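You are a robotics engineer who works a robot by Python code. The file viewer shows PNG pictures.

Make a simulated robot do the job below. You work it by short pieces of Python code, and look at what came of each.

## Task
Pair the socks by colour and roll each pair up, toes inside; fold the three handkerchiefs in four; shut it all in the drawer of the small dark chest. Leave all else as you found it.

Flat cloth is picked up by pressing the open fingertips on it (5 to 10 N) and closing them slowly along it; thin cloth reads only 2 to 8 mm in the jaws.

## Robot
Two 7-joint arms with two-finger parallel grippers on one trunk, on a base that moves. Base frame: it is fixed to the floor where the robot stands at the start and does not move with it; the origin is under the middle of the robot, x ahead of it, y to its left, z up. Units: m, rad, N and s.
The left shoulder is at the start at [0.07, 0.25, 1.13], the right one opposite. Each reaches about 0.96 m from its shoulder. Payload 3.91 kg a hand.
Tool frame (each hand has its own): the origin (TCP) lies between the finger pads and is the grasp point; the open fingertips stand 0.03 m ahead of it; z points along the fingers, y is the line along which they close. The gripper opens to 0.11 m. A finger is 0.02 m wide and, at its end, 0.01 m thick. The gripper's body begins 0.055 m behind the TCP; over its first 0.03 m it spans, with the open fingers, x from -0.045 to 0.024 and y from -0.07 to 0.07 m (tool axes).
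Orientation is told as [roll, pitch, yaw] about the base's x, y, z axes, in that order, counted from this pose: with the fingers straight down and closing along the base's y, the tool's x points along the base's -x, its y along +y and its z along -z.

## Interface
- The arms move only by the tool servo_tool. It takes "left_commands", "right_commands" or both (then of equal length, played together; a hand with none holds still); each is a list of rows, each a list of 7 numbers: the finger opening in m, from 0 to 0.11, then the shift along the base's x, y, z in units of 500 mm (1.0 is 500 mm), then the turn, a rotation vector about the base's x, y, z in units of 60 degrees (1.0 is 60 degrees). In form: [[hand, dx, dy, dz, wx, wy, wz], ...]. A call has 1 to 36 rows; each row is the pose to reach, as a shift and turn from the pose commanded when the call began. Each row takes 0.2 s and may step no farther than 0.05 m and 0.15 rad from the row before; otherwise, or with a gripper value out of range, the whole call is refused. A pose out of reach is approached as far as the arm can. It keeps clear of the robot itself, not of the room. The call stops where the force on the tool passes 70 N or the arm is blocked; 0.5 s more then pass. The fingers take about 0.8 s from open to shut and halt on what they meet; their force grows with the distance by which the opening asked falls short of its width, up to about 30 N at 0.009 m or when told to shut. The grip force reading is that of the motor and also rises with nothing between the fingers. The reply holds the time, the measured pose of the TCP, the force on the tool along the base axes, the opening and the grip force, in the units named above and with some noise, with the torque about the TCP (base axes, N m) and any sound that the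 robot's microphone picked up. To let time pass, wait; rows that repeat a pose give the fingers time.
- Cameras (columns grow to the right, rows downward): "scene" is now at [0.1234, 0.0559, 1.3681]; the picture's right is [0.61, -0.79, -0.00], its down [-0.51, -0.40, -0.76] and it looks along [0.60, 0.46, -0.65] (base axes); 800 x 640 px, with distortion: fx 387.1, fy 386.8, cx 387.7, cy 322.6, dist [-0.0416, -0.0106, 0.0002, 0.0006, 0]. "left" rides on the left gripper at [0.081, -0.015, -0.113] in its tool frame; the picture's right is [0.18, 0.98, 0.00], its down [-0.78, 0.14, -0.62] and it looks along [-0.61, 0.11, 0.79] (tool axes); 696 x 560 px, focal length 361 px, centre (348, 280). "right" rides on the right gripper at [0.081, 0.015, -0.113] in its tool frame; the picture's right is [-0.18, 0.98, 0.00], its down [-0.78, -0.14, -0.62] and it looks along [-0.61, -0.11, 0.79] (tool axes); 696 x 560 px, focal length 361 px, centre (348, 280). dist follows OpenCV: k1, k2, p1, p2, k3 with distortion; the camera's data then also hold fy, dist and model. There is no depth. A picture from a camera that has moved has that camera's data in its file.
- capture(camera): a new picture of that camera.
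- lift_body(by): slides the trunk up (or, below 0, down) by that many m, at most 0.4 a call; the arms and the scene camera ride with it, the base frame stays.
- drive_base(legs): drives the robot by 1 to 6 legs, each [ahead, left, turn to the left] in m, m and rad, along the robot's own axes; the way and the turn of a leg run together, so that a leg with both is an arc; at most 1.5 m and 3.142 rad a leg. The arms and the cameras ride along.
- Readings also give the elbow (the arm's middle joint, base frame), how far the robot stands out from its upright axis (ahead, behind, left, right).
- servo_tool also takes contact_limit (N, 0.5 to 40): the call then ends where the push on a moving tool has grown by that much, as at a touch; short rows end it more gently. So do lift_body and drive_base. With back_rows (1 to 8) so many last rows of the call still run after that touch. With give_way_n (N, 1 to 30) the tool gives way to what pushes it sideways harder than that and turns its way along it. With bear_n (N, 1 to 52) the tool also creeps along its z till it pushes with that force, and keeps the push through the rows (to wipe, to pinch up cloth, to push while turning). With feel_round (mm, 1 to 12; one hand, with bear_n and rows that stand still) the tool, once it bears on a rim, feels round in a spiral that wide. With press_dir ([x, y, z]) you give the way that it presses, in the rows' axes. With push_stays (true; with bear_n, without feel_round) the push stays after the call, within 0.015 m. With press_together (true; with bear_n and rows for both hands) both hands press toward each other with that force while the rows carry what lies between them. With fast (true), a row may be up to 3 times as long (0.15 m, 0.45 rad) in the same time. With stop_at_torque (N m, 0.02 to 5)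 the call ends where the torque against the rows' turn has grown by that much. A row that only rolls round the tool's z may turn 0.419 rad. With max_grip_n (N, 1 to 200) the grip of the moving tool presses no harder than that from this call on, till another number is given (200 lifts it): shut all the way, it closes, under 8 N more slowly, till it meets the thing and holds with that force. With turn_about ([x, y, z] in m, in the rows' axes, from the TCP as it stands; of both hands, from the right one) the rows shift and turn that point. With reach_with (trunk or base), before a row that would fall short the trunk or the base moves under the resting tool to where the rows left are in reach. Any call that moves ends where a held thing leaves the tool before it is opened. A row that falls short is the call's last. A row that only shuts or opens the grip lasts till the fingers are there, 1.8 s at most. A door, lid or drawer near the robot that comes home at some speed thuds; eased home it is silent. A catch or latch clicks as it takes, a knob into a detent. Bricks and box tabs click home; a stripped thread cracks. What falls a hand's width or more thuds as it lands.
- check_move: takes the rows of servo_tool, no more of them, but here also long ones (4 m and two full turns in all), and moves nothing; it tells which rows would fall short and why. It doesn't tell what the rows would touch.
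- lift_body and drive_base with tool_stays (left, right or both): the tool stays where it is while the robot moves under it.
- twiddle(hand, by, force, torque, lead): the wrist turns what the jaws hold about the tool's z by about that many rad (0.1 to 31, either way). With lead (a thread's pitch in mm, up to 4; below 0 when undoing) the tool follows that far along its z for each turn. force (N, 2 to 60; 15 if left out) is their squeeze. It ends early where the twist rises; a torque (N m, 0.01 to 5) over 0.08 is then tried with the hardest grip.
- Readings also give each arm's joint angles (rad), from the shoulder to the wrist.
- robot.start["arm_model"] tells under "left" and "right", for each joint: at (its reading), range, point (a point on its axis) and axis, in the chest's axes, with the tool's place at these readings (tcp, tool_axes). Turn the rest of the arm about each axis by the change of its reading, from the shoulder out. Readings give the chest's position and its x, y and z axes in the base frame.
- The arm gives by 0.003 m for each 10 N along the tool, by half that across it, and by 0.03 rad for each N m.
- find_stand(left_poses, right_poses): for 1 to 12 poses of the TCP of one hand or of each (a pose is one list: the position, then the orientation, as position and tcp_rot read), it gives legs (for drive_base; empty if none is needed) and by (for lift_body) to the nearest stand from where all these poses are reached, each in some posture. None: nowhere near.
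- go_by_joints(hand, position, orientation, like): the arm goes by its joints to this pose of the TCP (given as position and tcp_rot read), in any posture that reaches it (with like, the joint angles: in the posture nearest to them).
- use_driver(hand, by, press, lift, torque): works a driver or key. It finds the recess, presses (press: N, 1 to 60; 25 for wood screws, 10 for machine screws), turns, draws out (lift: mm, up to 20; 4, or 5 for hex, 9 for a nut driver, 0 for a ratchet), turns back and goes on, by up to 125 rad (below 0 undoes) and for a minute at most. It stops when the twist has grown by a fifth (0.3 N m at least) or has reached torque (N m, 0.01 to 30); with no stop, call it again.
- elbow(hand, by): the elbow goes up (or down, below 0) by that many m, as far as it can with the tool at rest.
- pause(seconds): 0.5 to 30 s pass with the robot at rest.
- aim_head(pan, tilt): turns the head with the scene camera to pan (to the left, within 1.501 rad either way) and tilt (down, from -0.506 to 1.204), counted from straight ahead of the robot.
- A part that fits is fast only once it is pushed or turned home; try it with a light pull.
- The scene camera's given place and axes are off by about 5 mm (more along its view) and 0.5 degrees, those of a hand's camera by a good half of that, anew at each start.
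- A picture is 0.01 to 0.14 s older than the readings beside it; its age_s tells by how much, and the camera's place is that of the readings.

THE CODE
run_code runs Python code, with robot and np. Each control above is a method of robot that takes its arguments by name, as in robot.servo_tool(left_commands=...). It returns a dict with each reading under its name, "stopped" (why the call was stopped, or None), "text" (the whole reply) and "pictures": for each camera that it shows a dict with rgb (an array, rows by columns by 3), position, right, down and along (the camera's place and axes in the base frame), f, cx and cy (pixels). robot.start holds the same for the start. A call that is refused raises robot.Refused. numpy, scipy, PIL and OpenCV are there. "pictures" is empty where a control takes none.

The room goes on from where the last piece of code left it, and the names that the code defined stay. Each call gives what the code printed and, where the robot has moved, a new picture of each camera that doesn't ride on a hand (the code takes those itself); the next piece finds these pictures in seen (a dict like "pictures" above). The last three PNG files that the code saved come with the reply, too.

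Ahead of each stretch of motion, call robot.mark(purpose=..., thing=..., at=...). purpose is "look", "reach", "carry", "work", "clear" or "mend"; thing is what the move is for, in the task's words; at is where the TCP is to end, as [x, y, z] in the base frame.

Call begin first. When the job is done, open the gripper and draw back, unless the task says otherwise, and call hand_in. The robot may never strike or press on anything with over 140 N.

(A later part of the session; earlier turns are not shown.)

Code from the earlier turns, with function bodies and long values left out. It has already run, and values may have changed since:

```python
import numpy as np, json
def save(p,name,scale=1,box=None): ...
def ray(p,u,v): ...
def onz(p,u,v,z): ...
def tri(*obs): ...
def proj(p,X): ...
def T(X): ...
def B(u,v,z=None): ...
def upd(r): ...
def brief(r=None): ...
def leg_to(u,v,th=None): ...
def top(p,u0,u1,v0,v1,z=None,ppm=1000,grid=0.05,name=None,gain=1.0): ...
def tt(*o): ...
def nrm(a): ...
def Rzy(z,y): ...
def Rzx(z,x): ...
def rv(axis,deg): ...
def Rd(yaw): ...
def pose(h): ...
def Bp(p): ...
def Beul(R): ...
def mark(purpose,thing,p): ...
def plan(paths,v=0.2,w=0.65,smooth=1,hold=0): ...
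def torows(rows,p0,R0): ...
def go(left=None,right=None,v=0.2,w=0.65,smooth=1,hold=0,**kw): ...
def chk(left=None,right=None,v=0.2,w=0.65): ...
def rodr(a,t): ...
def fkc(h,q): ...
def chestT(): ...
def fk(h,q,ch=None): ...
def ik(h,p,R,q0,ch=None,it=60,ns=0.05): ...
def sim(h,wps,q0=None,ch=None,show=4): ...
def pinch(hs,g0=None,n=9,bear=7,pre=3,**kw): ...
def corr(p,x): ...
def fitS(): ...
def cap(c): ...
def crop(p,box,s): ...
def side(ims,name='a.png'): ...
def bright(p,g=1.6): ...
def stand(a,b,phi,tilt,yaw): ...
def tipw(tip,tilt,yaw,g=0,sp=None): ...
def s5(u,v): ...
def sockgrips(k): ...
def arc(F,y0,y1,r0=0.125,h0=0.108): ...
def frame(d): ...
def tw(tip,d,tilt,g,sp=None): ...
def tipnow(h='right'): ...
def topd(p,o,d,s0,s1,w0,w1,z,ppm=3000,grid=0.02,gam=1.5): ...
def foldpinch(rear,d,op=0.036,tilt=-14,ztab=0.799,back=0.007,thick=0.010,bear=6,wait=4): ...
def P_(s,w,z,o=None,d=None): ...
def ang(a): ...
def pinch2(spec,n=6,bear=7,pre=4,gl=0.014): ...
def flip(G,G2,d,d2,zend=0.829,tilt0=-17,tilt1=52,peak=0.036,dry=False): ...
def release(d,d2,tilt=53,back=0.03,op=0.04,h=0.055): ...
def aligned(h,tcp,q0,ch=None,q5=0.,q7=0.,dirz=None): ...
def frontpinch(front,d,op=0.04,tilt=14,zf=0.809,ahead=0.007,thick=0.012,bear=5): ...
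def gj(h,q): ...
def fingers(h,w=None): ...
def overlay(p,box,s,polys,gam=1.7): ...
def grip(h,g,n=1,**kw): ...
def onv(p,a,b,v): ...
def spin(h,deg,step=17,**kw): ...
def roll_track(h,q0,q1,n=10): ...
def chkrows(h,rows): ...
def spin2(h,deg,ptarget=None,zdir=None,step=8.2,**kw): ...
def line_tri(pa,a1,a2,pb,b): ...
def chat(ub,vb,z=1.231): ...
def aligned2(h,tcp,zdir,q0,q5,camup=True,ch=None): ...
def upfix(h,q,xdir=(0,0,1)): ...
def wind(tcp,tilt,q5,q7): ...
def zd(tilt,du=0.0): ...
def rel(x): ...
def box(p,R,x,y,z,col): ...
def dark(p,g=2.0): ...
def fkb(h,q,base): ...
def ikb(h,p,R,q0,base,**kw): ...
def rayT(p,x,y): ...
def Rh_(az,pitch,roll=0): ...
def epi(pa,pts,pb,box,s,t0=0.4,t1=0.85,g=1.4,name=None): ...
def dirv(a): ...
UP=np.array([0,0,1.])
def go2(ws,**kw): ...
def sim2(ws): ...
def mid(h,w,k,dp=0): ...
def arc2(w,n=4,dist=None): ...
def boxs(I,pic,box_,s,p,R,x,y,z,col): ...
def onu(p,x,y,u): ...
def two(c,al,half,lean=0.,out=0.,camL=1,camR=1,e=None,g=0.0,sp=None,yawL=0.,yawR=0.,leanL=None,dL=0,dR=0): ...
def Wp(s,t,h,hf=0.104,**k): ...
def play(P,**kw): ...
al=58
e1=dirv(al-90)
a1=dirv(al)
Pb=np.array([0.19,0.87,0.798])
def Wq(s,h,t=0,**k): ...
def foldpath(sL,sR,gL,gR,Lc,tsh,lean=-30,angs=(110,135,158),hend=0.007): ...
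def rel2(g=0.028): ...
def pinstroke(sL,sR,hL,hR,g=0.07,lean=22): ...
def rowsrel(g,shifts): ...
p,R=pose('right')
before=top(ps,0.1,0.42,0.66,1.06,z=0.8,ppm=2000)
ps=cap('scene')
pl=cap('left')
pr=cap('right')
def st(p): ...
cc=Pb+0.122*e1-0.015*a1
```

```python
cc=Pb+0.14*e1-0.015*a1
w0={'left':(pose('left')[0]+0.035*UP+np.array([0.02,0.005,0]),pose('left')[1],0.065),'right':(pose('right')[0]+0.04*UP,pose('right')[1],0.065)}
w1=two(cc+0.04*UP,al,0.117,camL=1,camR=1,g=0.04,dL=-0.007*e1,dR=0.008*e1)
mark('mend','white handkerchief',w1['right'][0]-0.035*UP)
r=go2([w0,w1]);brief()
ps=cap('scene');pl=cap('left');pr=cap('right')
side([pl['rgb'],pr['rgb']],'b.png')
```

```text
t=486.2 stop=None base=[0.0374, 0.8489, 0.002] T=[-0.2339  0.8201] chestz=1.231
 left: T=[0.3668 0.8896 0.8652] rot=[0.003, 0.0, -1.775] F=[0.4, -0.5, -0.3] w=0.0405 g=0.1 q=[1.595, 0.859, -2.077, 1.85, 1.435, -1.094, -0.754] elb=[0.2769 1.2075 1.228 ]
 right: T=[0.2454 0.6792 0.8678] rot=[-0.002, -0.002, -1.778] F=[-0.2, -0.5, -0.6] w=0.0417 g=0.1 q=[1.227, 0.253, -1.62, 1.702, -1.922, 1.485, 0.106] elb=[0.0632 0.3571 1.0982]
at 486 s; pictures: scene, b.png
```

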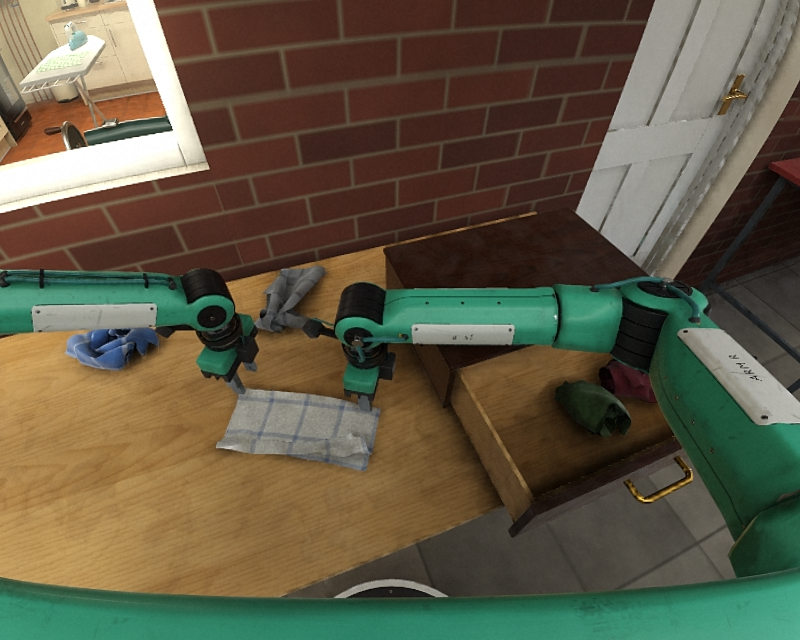

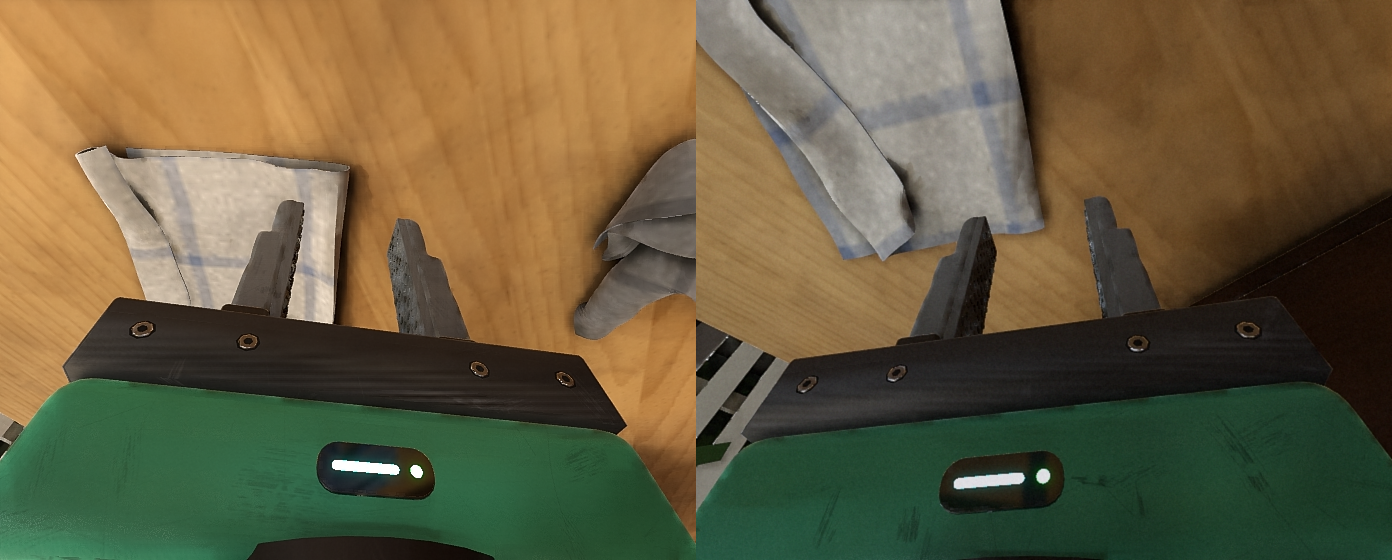

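```python
side([crop(pl,(60,130,380,300),4)],'a.png');side([crop(pr,(100,120,380,290),4)],'b.png')
print('L tip',st(tipnow('left')),'R tip',st(tipnow('right')))
for x,y,z in[(350,166,0.803),(349,171,0.81),(343,240,0.808),(335,320,0.808),(125,149,0.799),(76,155,0.805),(108,146,0.81)]: print('L',x,y,st(T(onz(pl,x,y,z))))
for x,y,z in[(348,228,0.806),(335,170,0.806),(305,0,0.806),(147,260,0.799),(186,261,0.806)]: print('R',x,y,st(T(onz(pr,x,y,z))))
```

```text
L tip [0.1396 0.1103 0.0372] R tip [ 0.148  -0.1325  0.0398]
L 350 166 [0.1373 0.1274 0.005 ]
L 349 171 [0.1368 0.1275 0.012 ]
L 343 240 [0.1407 0.0878 0.01  ]
L 335 320 [0.146  0.0266 0.01  ]
L 125 149 [0.0277 0.1147 0.001 ]
L 76 155 [0.0074 0.1101 0.007 ]
L 108 146 [0.0263 0.1194 0.012 ]
R 348 228 [ 0.1472 -0.1496  0.008 ]
R 335 170 [ 0.1468 -0.1162  0.008 ]
R 305 0 [ 0.1489 -0.049   0.008 ]
R 147 260 [ 0.0214 -0.1535  0.001 ]
R 186 261 [ 0.0492 -0.1544  0.008 ]
at 486 s; pictures: a.png, b.png
```

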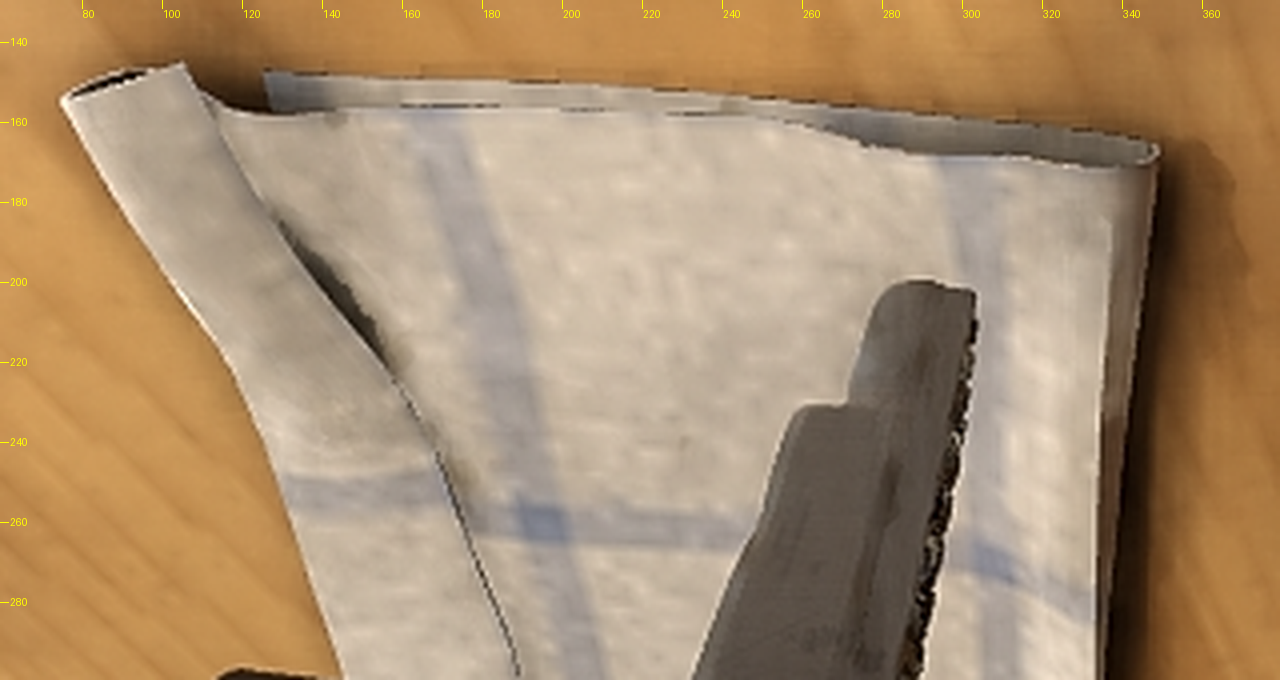

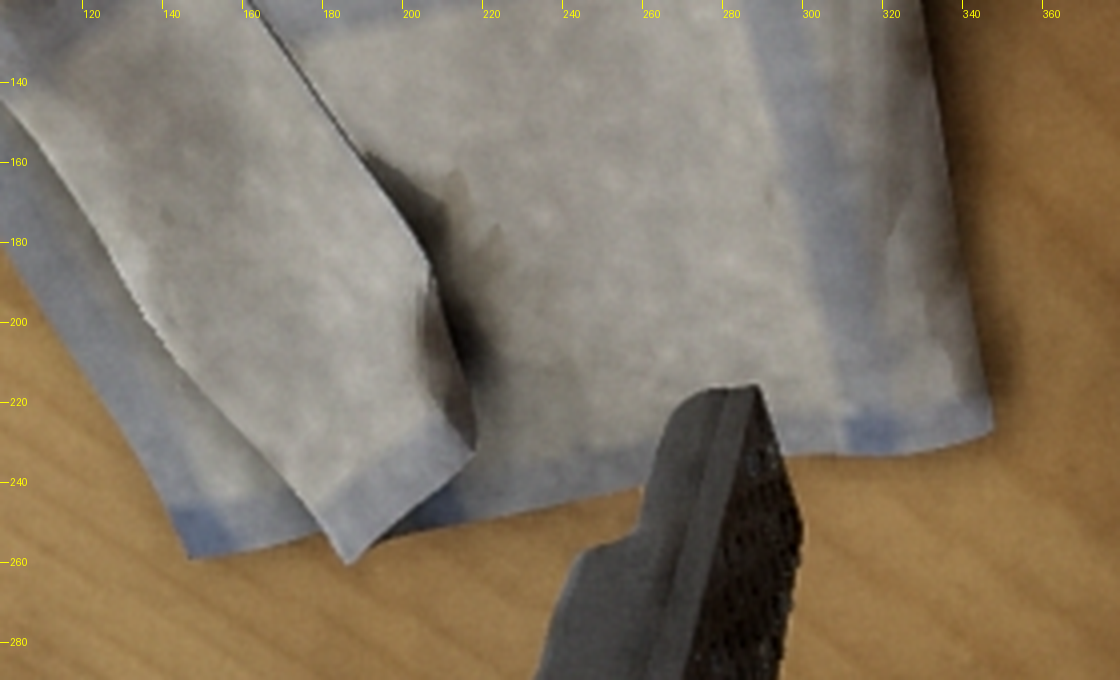

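```python
for x,y,z in[(76,155,0.803),(100,200,0.803),(125,245,0.803),(145,300,0.803),(125,149,0.799),(170,150,0.799)]: print('L',x,y,st(T(onz(pl,x,y,z))))
def P_(s,t,h=0): return Pb+s*e1+t*a1+h*UP
RLc=Rzx(-UP,-e1);RRc=pose('right')[1];RRc=Rzx(-UP,a1)
L1=P_(0.013,0.097,0.03+0.03);L2=P_(0.013,0.097,0.03+0.005)
R1=P_(0.138,-0.134,0.03+0.02);R2=P_(0.138,-0.134,0.03+0.006)
sim('left',[(L1,RLc),(L2,RLc),(P_(0.17,0.10,0.13),RLc)])
mark('mend','white handkerchief',L2)
r=go(left=[(L1,RLc,0.036),(L2+0.006*UP,RLc,0.036,0.08)],right=[(R1,RRc,0.032),(R2+0.004*UP,RRc,0.032)]);brief()
pl=cap('left');pr=cap('right')
side([crop(pl,(200,100,520,320),2.5),crop(pr,(180,100,500,320),2.5)],'b.png')
```

```text
L 76 155 [0.006  0.1092 0.005 ]
L 100 200 [0.0119 0.0863 0.005 ]
L 125 245 [0.0193 0.0594 0.005 ]
L 145 300 [0.0238 0.0179 0.005 ]
L 125 149 [0.0277 0.1147 0.001 ]
L 170 150 [0.0493 0.1181 0.001 ]
   [0.252 0.945 0.858] q [ 1.21  1.12 -1.73  2.19  1.15 -1.28  0.94] err 0.000 0.00 elb [0.21 1.3  1.16]
   [0.252 0.945 0.833] q [ 1.16  1.1  -1.73  2.15  1.11 -1.25  0.94] err 0.000 0.00 elb [0.21 1.29 1.15]
   [0.387 0.865 0.928] q [ 1.34  0.87 -1.57  1.81  1.39 -1.44  0.74] err 0.000 0.00 elb [0.27 1.21 1.17]
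t=489.7 stop=None base=[0.0374, 0.8489, 0.002] T=[-0.2339  0.8201] chestz=1.2314
 left: T=[0.2527 0.9451 0.8382] rot=[0.0, 0.007, -0.202] F=[0.6, -0.3, 0.4] w=0.0375 g=0.0 q=[1.443, 1.056, -2.051, 2.166, 1.159, -1.133, 1.018] elb=[0.2319 1.2764 1.1949]
 right: T=[0.2359 0.6833 0.8372] rot=[0.002, 0.001, -1.778] F=[-0.4, -0.2, -0.1] w=0.0327 g=0.0 q=[1.173, 0.253, -1.639, 1.693, -1.981, 1.456, 0.113] elb=[0.0559 0.361  1.0781]
at 490 s; pictures: scene, b.png
```

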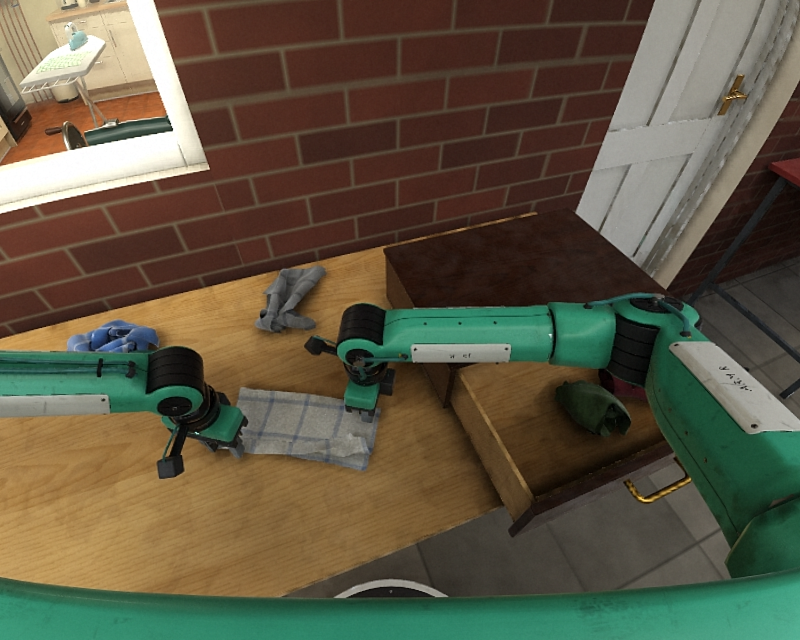

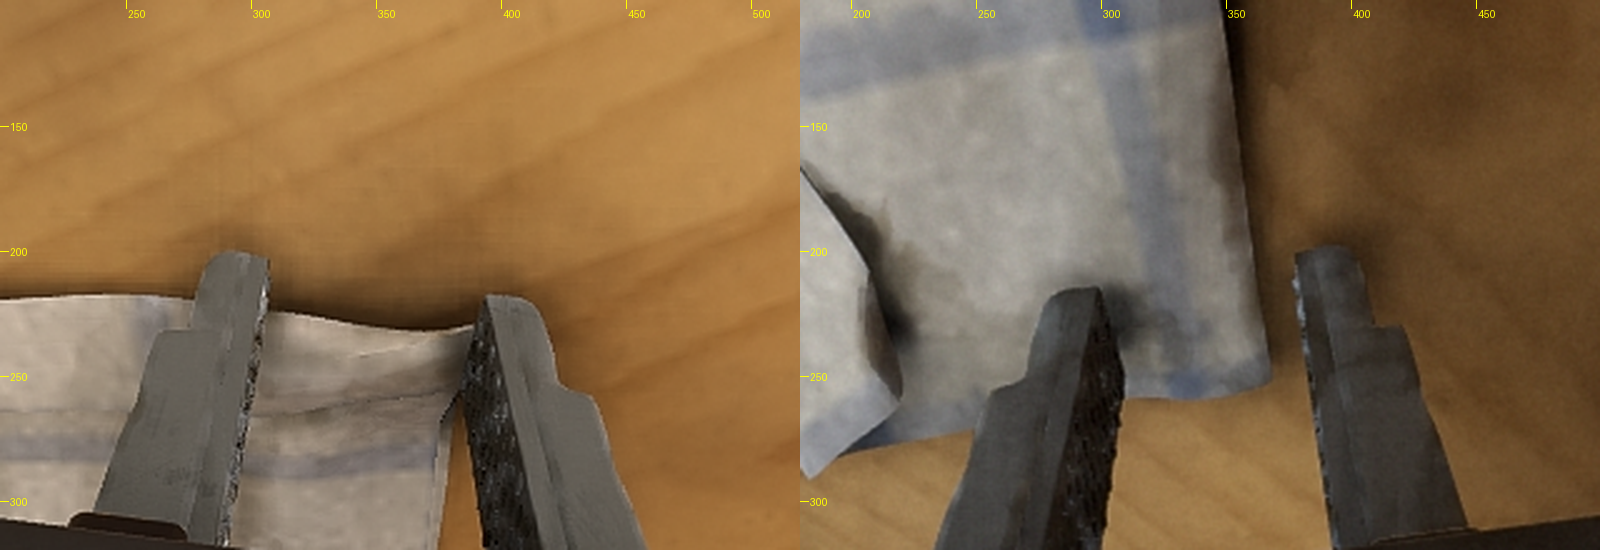

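```python
r=go(left=[(pose('left')[0]-0.006*UP,None,None,0.04)],right=[(pose('right')[0]-0.005*UP,None,None,0.04)],smooth=0)
r=pinch2({'left':[0,0,0],'right':[0,0,0]},n=5,bear=6,pre=3);brief()
pl=cap('left');pr=cap('right')
side([crop(pl,(200,100,520,320),2.5),crop(pr,(180,100,500,320),2.5)],'b.png')
```

```text
t=499.3 stop=None base=[0.0374, 0.8489, 0.0] T=[-0.2339  0.8201] chestz=1.2313
 left: T=[0.2523 0.9443 0.8299] rot=[-0.004, -0.005, -0.202] F=[0.2, -1.3, 4.0] w=0.0018 g=29.7 q=[1.415, 1.052, -2.044, 2.154, 1.131, -1.117, 1.021] elb=[0.2316 1.2753 1.1901]
 right: T=[0.2361 0.6839 0.8298] rot=[-0.002, 0.002, -1.778] F=[-0.1, -0.6, 7.2] w=0.0021 g=29.6 q=[1.162, 0.248, -1.644, 1.676, -1.986, 1.445, 0.105] elb=[0.0557 0.363  1.075 ]
at 499 s; pictures: scene, b.png
```

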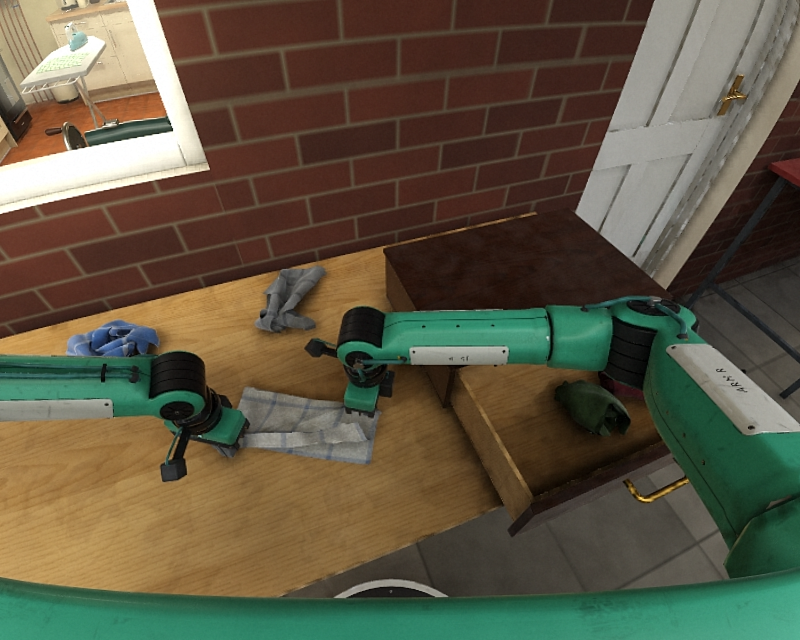

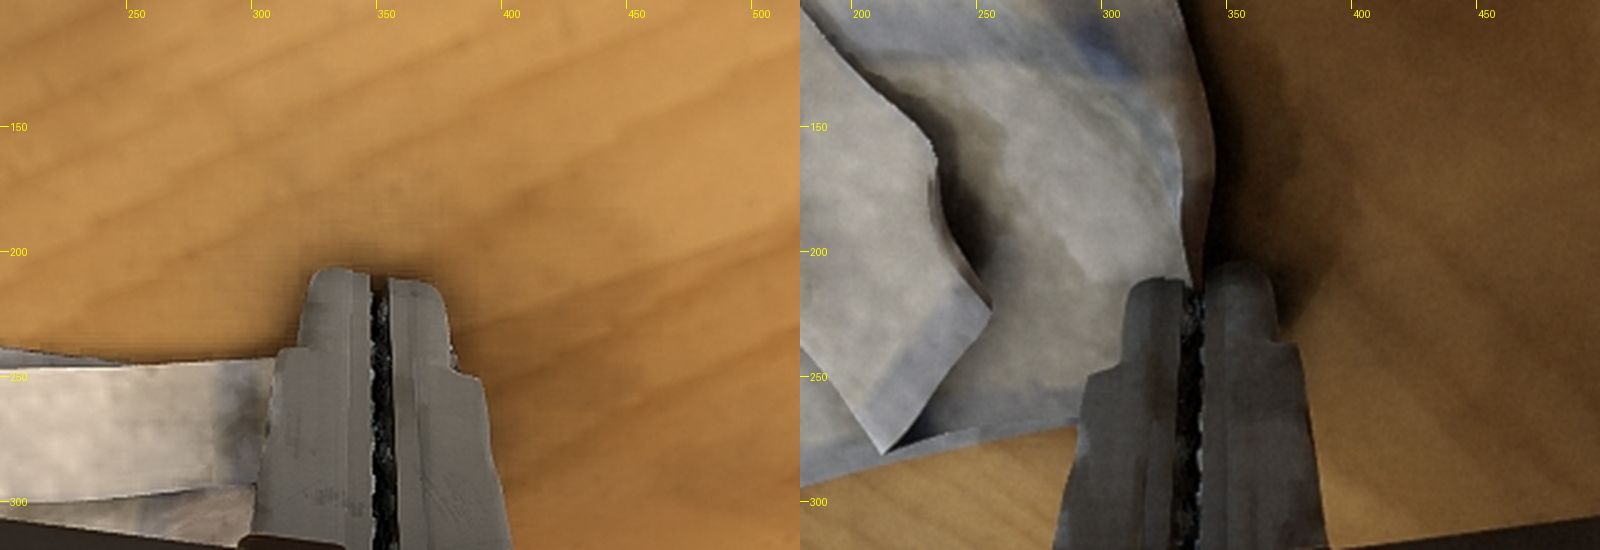

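```python
mark('mend','white handkerchief',P_(0.04,0.097,0.04))
r=go(left=[(P_(0.02,0.095,0.06),None,None),(P_(0.06,0.09,0.10),None,None)],right=[(pose('right')[0]+0.002*UP,None,None),(None,None,None)],v=0.1);brief()
ps=cap('scene');pl=cap('left');pr=cap('right')
side([crop(ps,(180,350,400,490),5)],'a.png');side([pl['rgb'],pr['rgb']],'b.png')
```

```text
t=501.0 stop=None base=[0.0374, 0.8489, 0.002] T=[-0.2339  0.8201] chestz=1.2313
 left: T=[0.288  0.9153 0.8958] rot=[-0.005, -0.002, -0.202] F=[0.4, -0.4, -0.5] w=0.0018 g=29.6 q=[1.524, 1.019, -1.943, 2.129, 1.319, -1.232, 0.955] elb=[0.2439 1.2623 1.2139]
 right: T=[0.2361 0.6838 0.8299] rot=[-0.002, 0.002, -1.778] F=[0.3, 0.1, 2.8] w=0.0021 g=30.1 q=[1.164, 0.248, -1.644, 1.679, -1.986, 1.447, 0.106] elb=[0.0555 0.362  1.075 ]
at 501 s; pictures: scene, a.png, b.png
```

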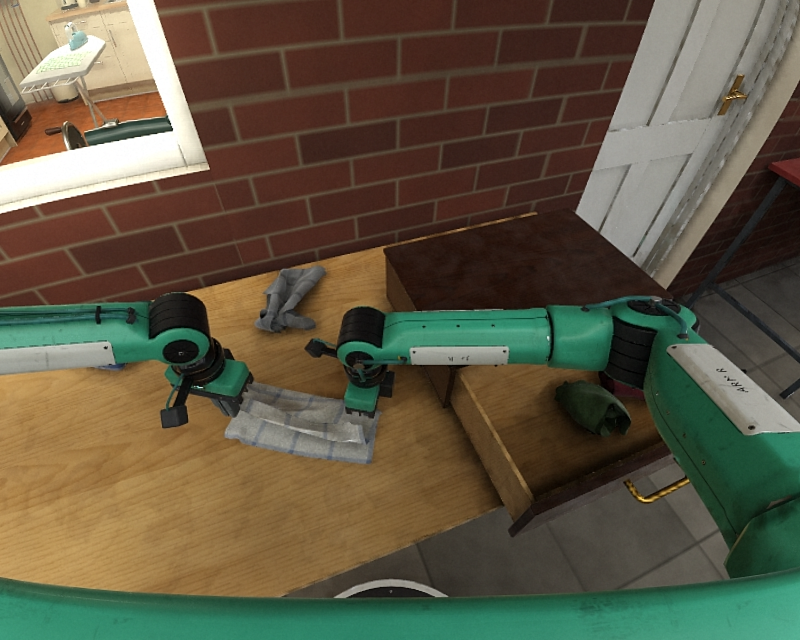

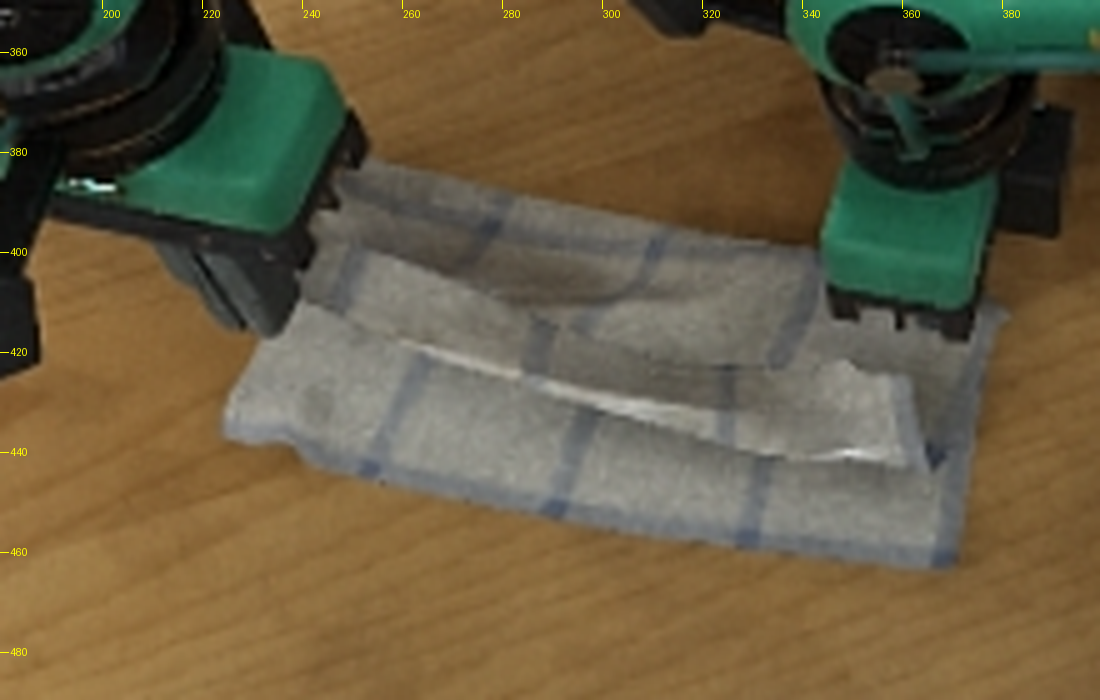

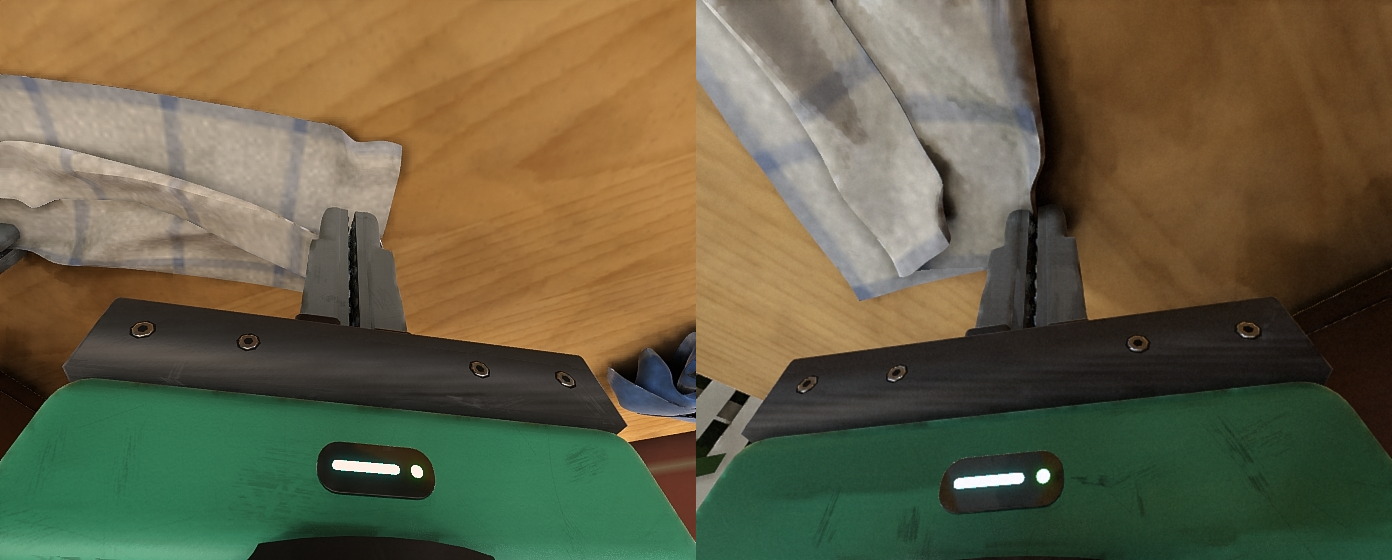

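```python
for x,y,z in[(402,146,0.799),(302,122,0.799),(170,96,0.799),(33,78,0.799),(285,288,0.805),(180,272,0.805),(60,262,0.805),(286,270,0.806)]: print('L',x,y,st(T(onz(pl,x,y,z))))
for x,y,z in[(166,301,0.799),(65,160,0.799),(330,0,0.806)]: print('R',x,y,st(T(onz(pr,x,y,z))))
side([crop(pl,(0,60,440,320),3.2)],'a.png')
```

```text
L 402 146 [0.038  0.1178 0.001 ]
L 302 122 [0.0355 0.0603 0.001 ]
L 170 96 [ 0.0353 -0.0098  0.001 ]
L 33 78 [ 0.0395 -0.0783  0.001 ]
L 285 288 [0.1504 0.0605 0.007 ]
L 180 272 [ 0.1496 -0.0136  0.007 ]
L 60 262 [ 0.1561 -0.0947  0.007 ]
L 286 270 [0.1332 0.06   0.008 ]
R 166 301 [ 0.0372 -0.1597  0.001 ]
R 65 160 [ 0.0338 -0.0824  0.001 ]
R 330 0 [ 0.1497 -0.052   0.008 ]
at 501 s; pictures: a.png
```

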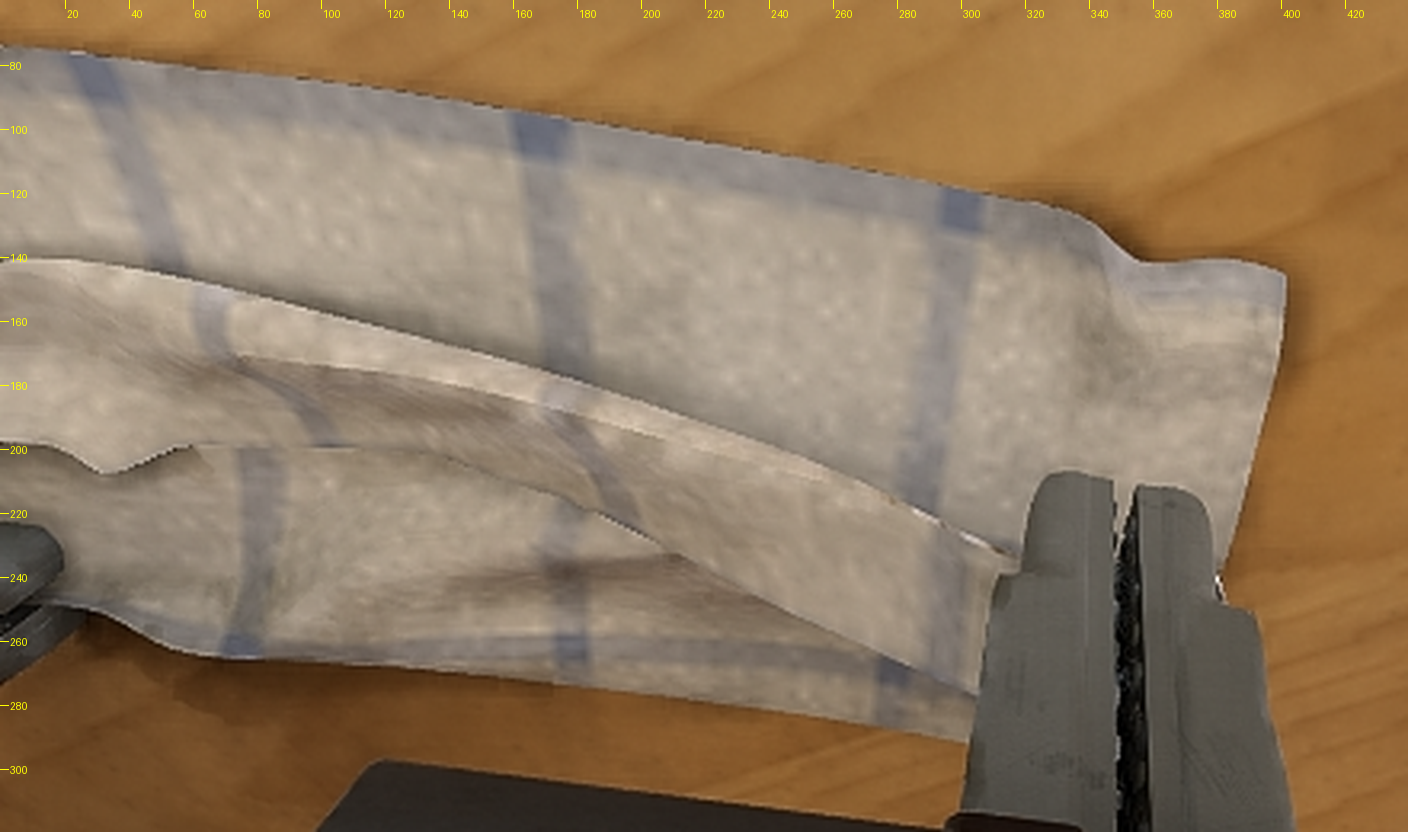

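```python
r=go(left=[(P_(0.12,0.085,0.14),None,None),(P_(0.172,0.08,0.138),None,None),(P_(0.18,0.08,0.127),None,None)],v=0.1);brief()
ps=cap('scene');pl=cap('left');pr=cap('right')
side([crop(ps,(180,330,400,490),5)],'a.png');side([pl['rgb'],pr['rgb']],'b.png')
```

```text
t=503.5 stop=None base=[0.0374, 0.8489, 0.0] T=[-0.2339  0.8201] chestz=1.2298
 left: T=[0.3853 0.8428 0.9248] rot=[-0.002, 0.0, -0.203] F=[0.6, -0.8, -0.4] w=0.0018 g=29.9 q=[1.576, 0.799, -1.874, 1.796, 1.504, -1.276, 0.805] elb=[0.2871 1.1857 1.226 ]
 right: T=[0.2361 0.6838 0.8299] rot=[-0.002, 0.002, -1.778] F=[0.4, 0.2, 2.6] w=0.0021 g=29.6 q=[1.166, 0.248, -1.642, 1.681, -1.984, 1.449, 0.108] elb=[0.0552 0.3622 1.0738]
at 504 s; pictures: scene, a.png, b.png
```

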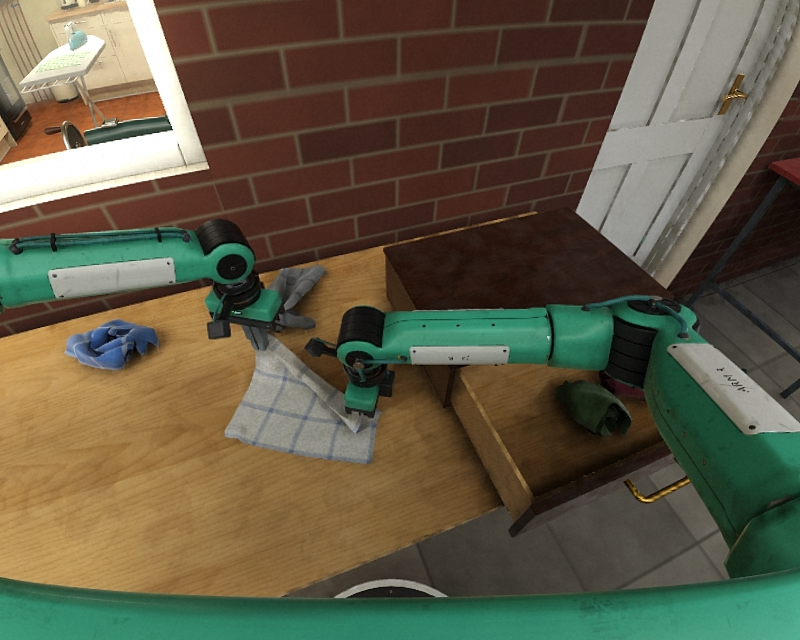

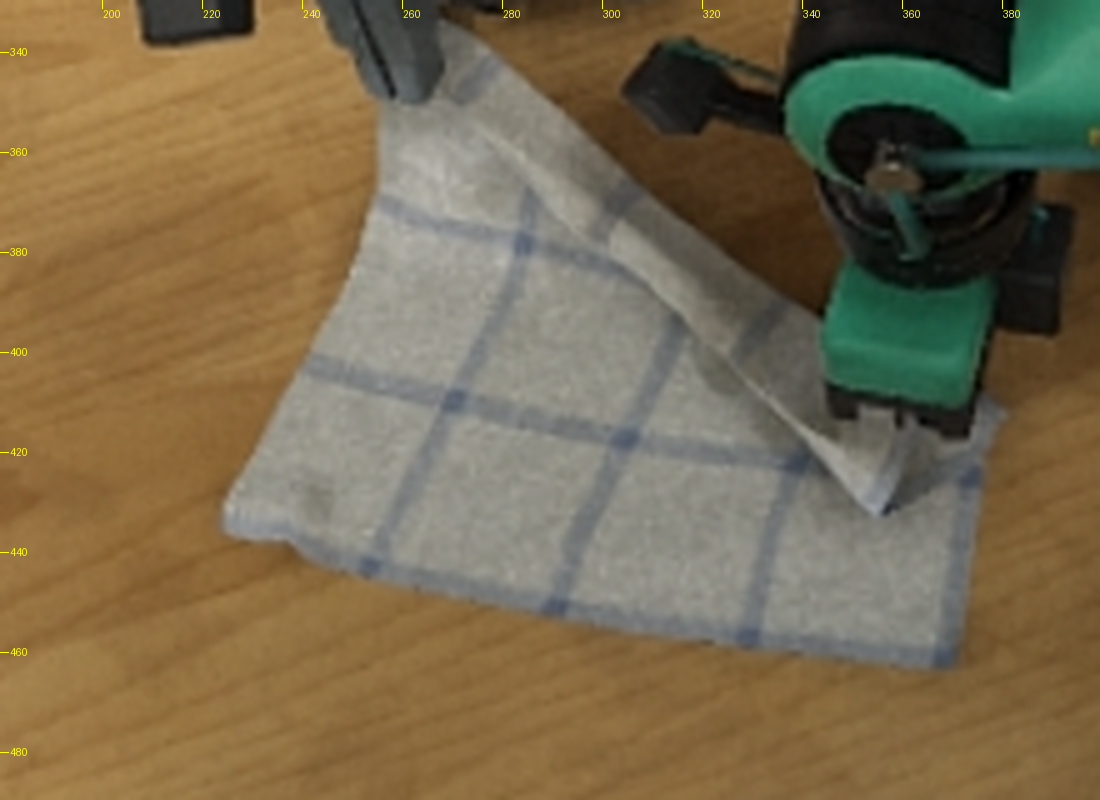

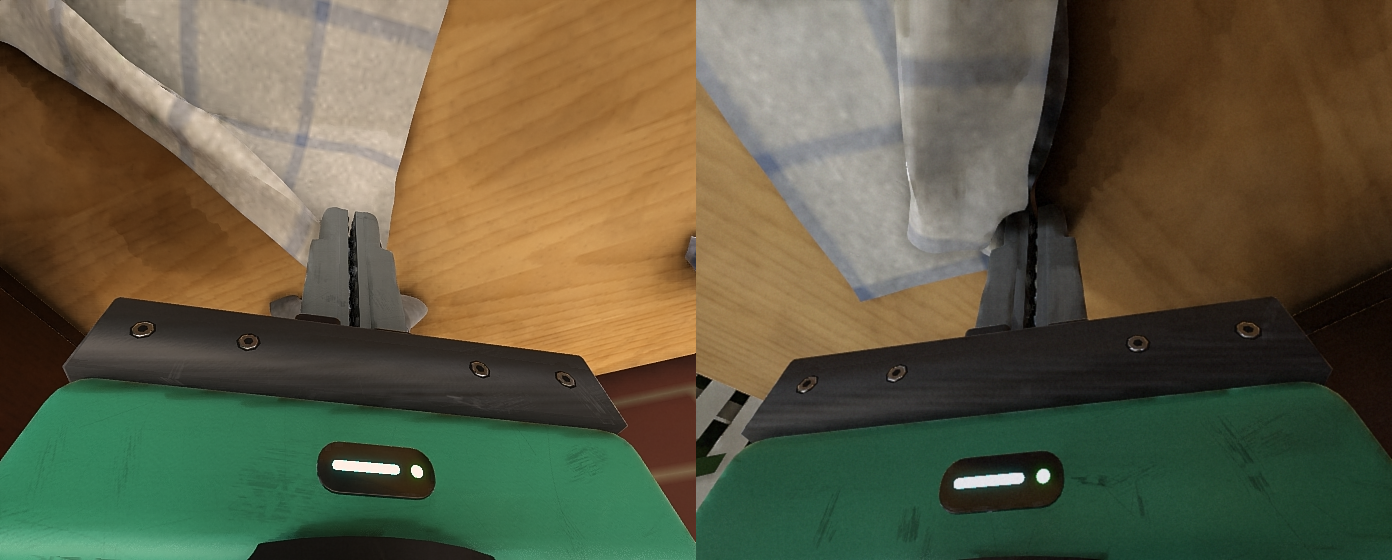

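```python
r=go(left=[(P_(0.135,0.088,0.133),None,None),(P_(0.088,0.095,0.108),None,None),(P_(0.058,0.1,0.068),None,None),(P_(0.049,0.1,0.040),None,None)],v=0.1);brief()
ps=cap('scene');pl=cap('left');pr=cap('right')
side([crop(ps,(180,330,400,490),5)],'a.png');side([pl['rgb'],pr['rgb']],'b.png')
```

```text
t=506.2 stop=None base=[0.0374, 0.8489, 0.002] T=[-0.2339  0.8201] chestz=1.2311
 left: T=[0.2845 0.9282 0.838 ] rot=[0.004, 0.002, -0.203] F=[0.3, -0.2, -0.1] w=0.0018 g=30.5 q=[1.443, 1.002, -2.016, 2.075, 1.213, -1.136, 0.969] elb=[0.2452 1.2576 1.194 ]
 right: T=[0.2361 0.6838 0.8299] rot=[-0.002, 0.002, -1.778] F=[-0.1, 0.3, 3.2] w=0.0021 g=30.0 q=[1.164, 0.248, -1.644, 1.679, -1.986, 1.447, 0.106] elb=[0.0553 0.3623 1.075 ]
at 506 s; pictures: scene, a.png, b.png
```

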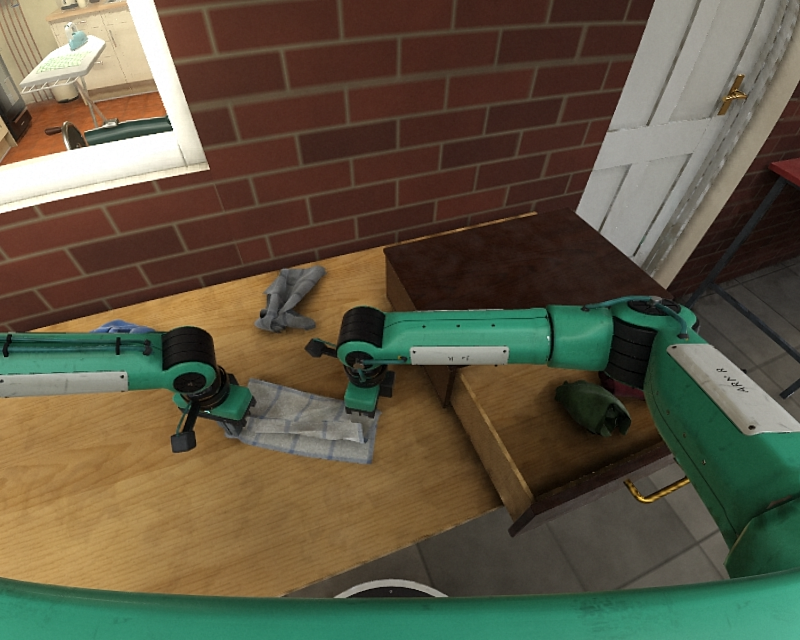

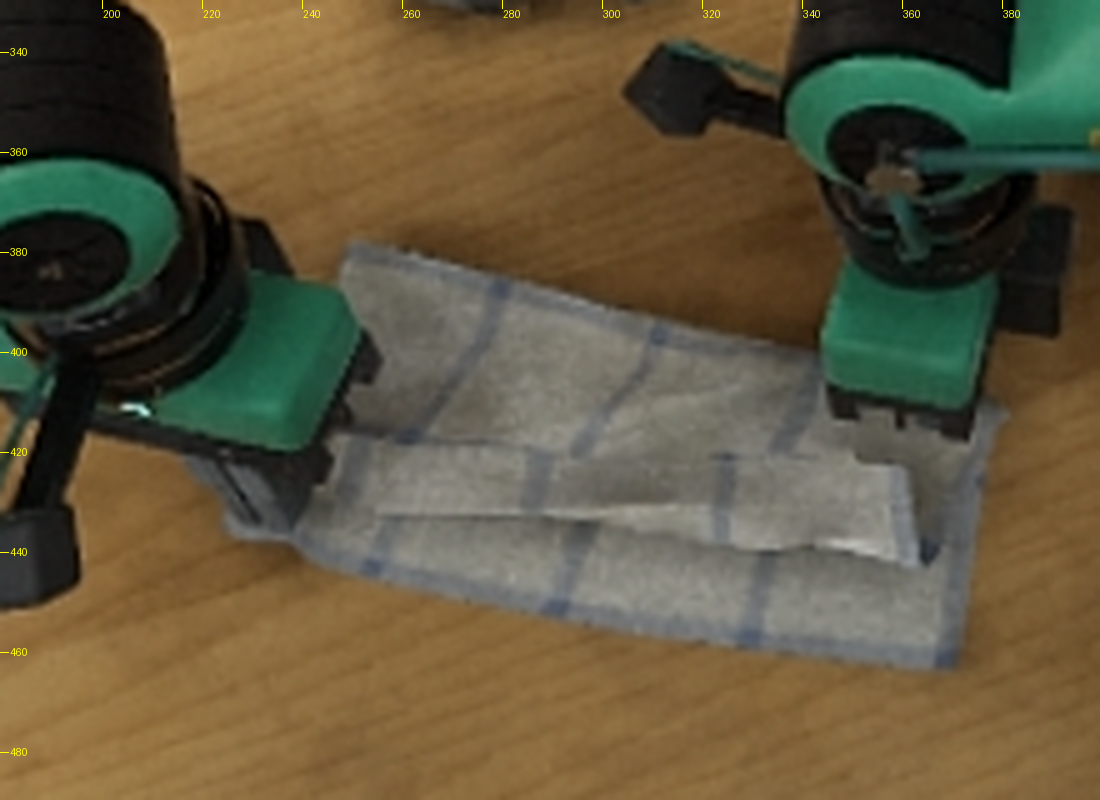

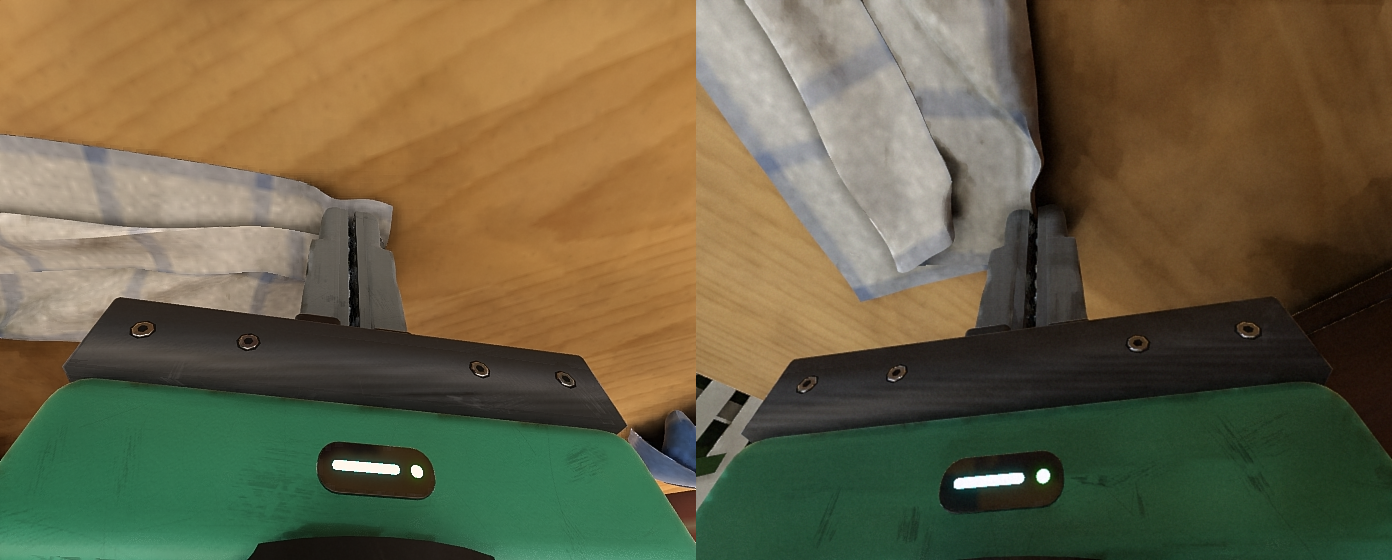

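```python
p,R=pose('left');RLa=Rzx(-UP,a1)
mark('mend','white handkerchief',P_(0.156,0.108,0.032))
r=go(left=[(p+0.004*UP,None,0.026,0.03),(p+0.035*UP,None,0.032,0.1),(P_(0.156,0.108,0.03+0.028),RLa,0.034)]);brief()
ps=cap('scene');pl=cap('left');pr=cap('right')
side([crop(pl,(60,110,440,320),3.5)],'a.png')
```

```text
t=510.0 stop=None base=[0.0374, 0.8489, 0.002] T=[-0.2339  0.8201] chestz=1.2338
 left: T=[0.3799 0.8795 0.8555] rot=[-0.009, 0.0, -1.782] F=[0.2, -0.2, -0.4] w=0.0333 g=0.0 q=[1.539, 0.824, -2.028, 1.775, 1.445, -1.11, -0.794] elb=[0.2821 1.1951 1.2159]
 right: T=[0.2362 0.6838 0.8299] rot=[-0.004, 0.0, -1.778] F=[-0.2, -0.2, 3.5] w=0.0021 g=29.6 q=[1.161, 0.248, -1.646, 1.676, -1.988, 1.443, 0.106] elb=[0.0553 0.3622 1.076 ]
at 510 s; pictures: scene, a.png
```

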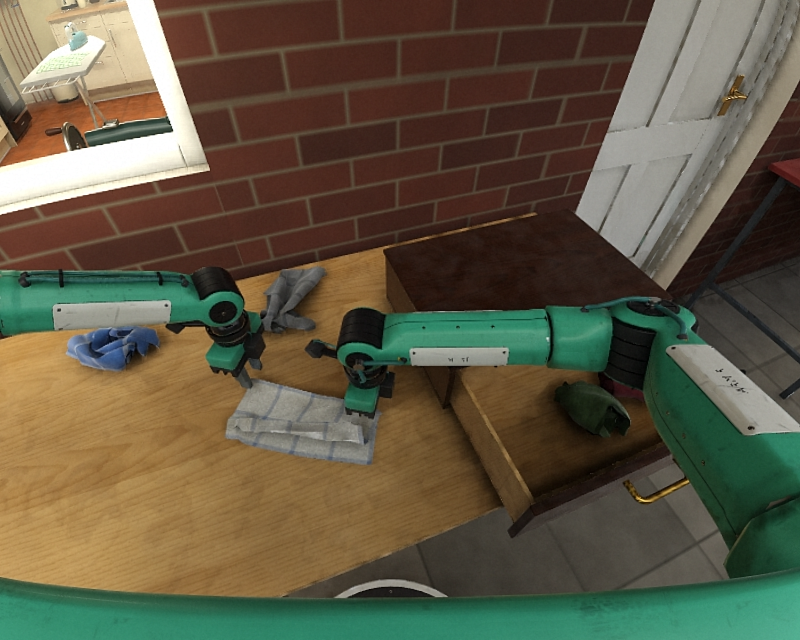

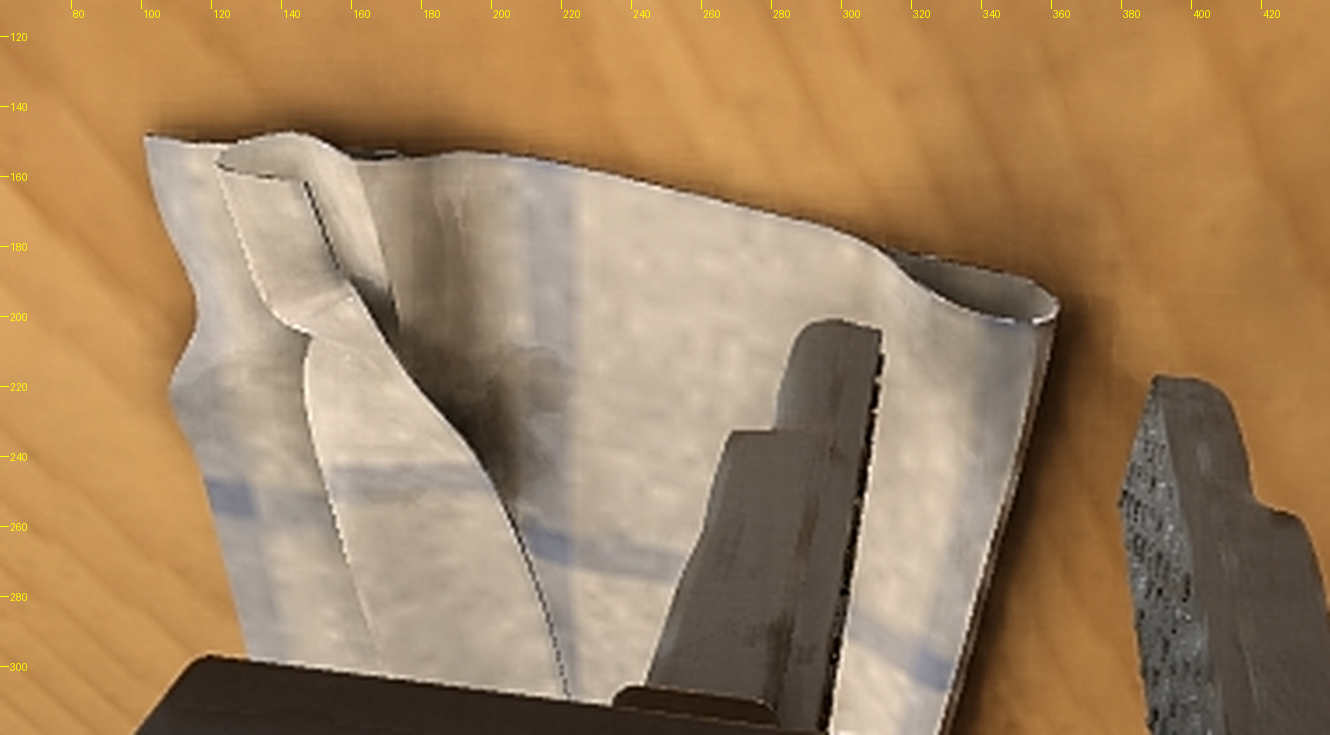

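```python
for x,y,z in[(362,198,0.806),(345,260,0.806),(320,184,0.799),(101,149,0.799)]: print('L',x,y,st(T(onz(pl,x,y,z))))
c_=st(T(onz(pl,360,203,0.806)))
s_,t_=c_[0]-0.010,c_[1]-0.013
r=go(left=[(P_(s_,t_,0.03+0.015),RLa,0.032,0.08),(P_(s_,t_,0.03+0.003),RLa,0.032,0.05)],smooth=0)
r=pinch2({'left':[0,0,0]},n=4,bear=5,pre=2);brief()
pl=cap('left');side([crop(pl,(60,110,440,320),3)],'a.png')
```

```text
L 362 198 [0.1611 0.1157 0.008 ]
L 345 260 [0.1591 0.0782 0.008 ]
L 320 184 [0.14   0.1162 0.001 ]
L 101 149 [0.0371 0.1151 0.001 ]
t=518.5 stop=None base=[0.0374, 0.8489, 0.0] T=[-0.2339  0.8201] chestz=1.2338
 left: T=[0.3709 0.873  0.8313] rot=[0.007, 0.0, -1.772] F=[0.6, -1.6, 4.9] w=0.0072 g=9.0 q=[1.492, 0.805, -2.032, 1.772, 1.388, -1.072, -0.742] elb=[0.2849 1.1886 1.202 ]
 right: T=[0.236  0.6838 0.8299] rot=[-0.002, 0.002, -1.778] F=[-0.1, 0.3, 2.8] w=0.0021 g=30.1 q=[1.161, 0.248, -1.646, 1.676, -1.988, 1.443, 0.106] elb=[0.0558 0.3631 1.076 ]
at 519 s; pictures: scene, a.png
```

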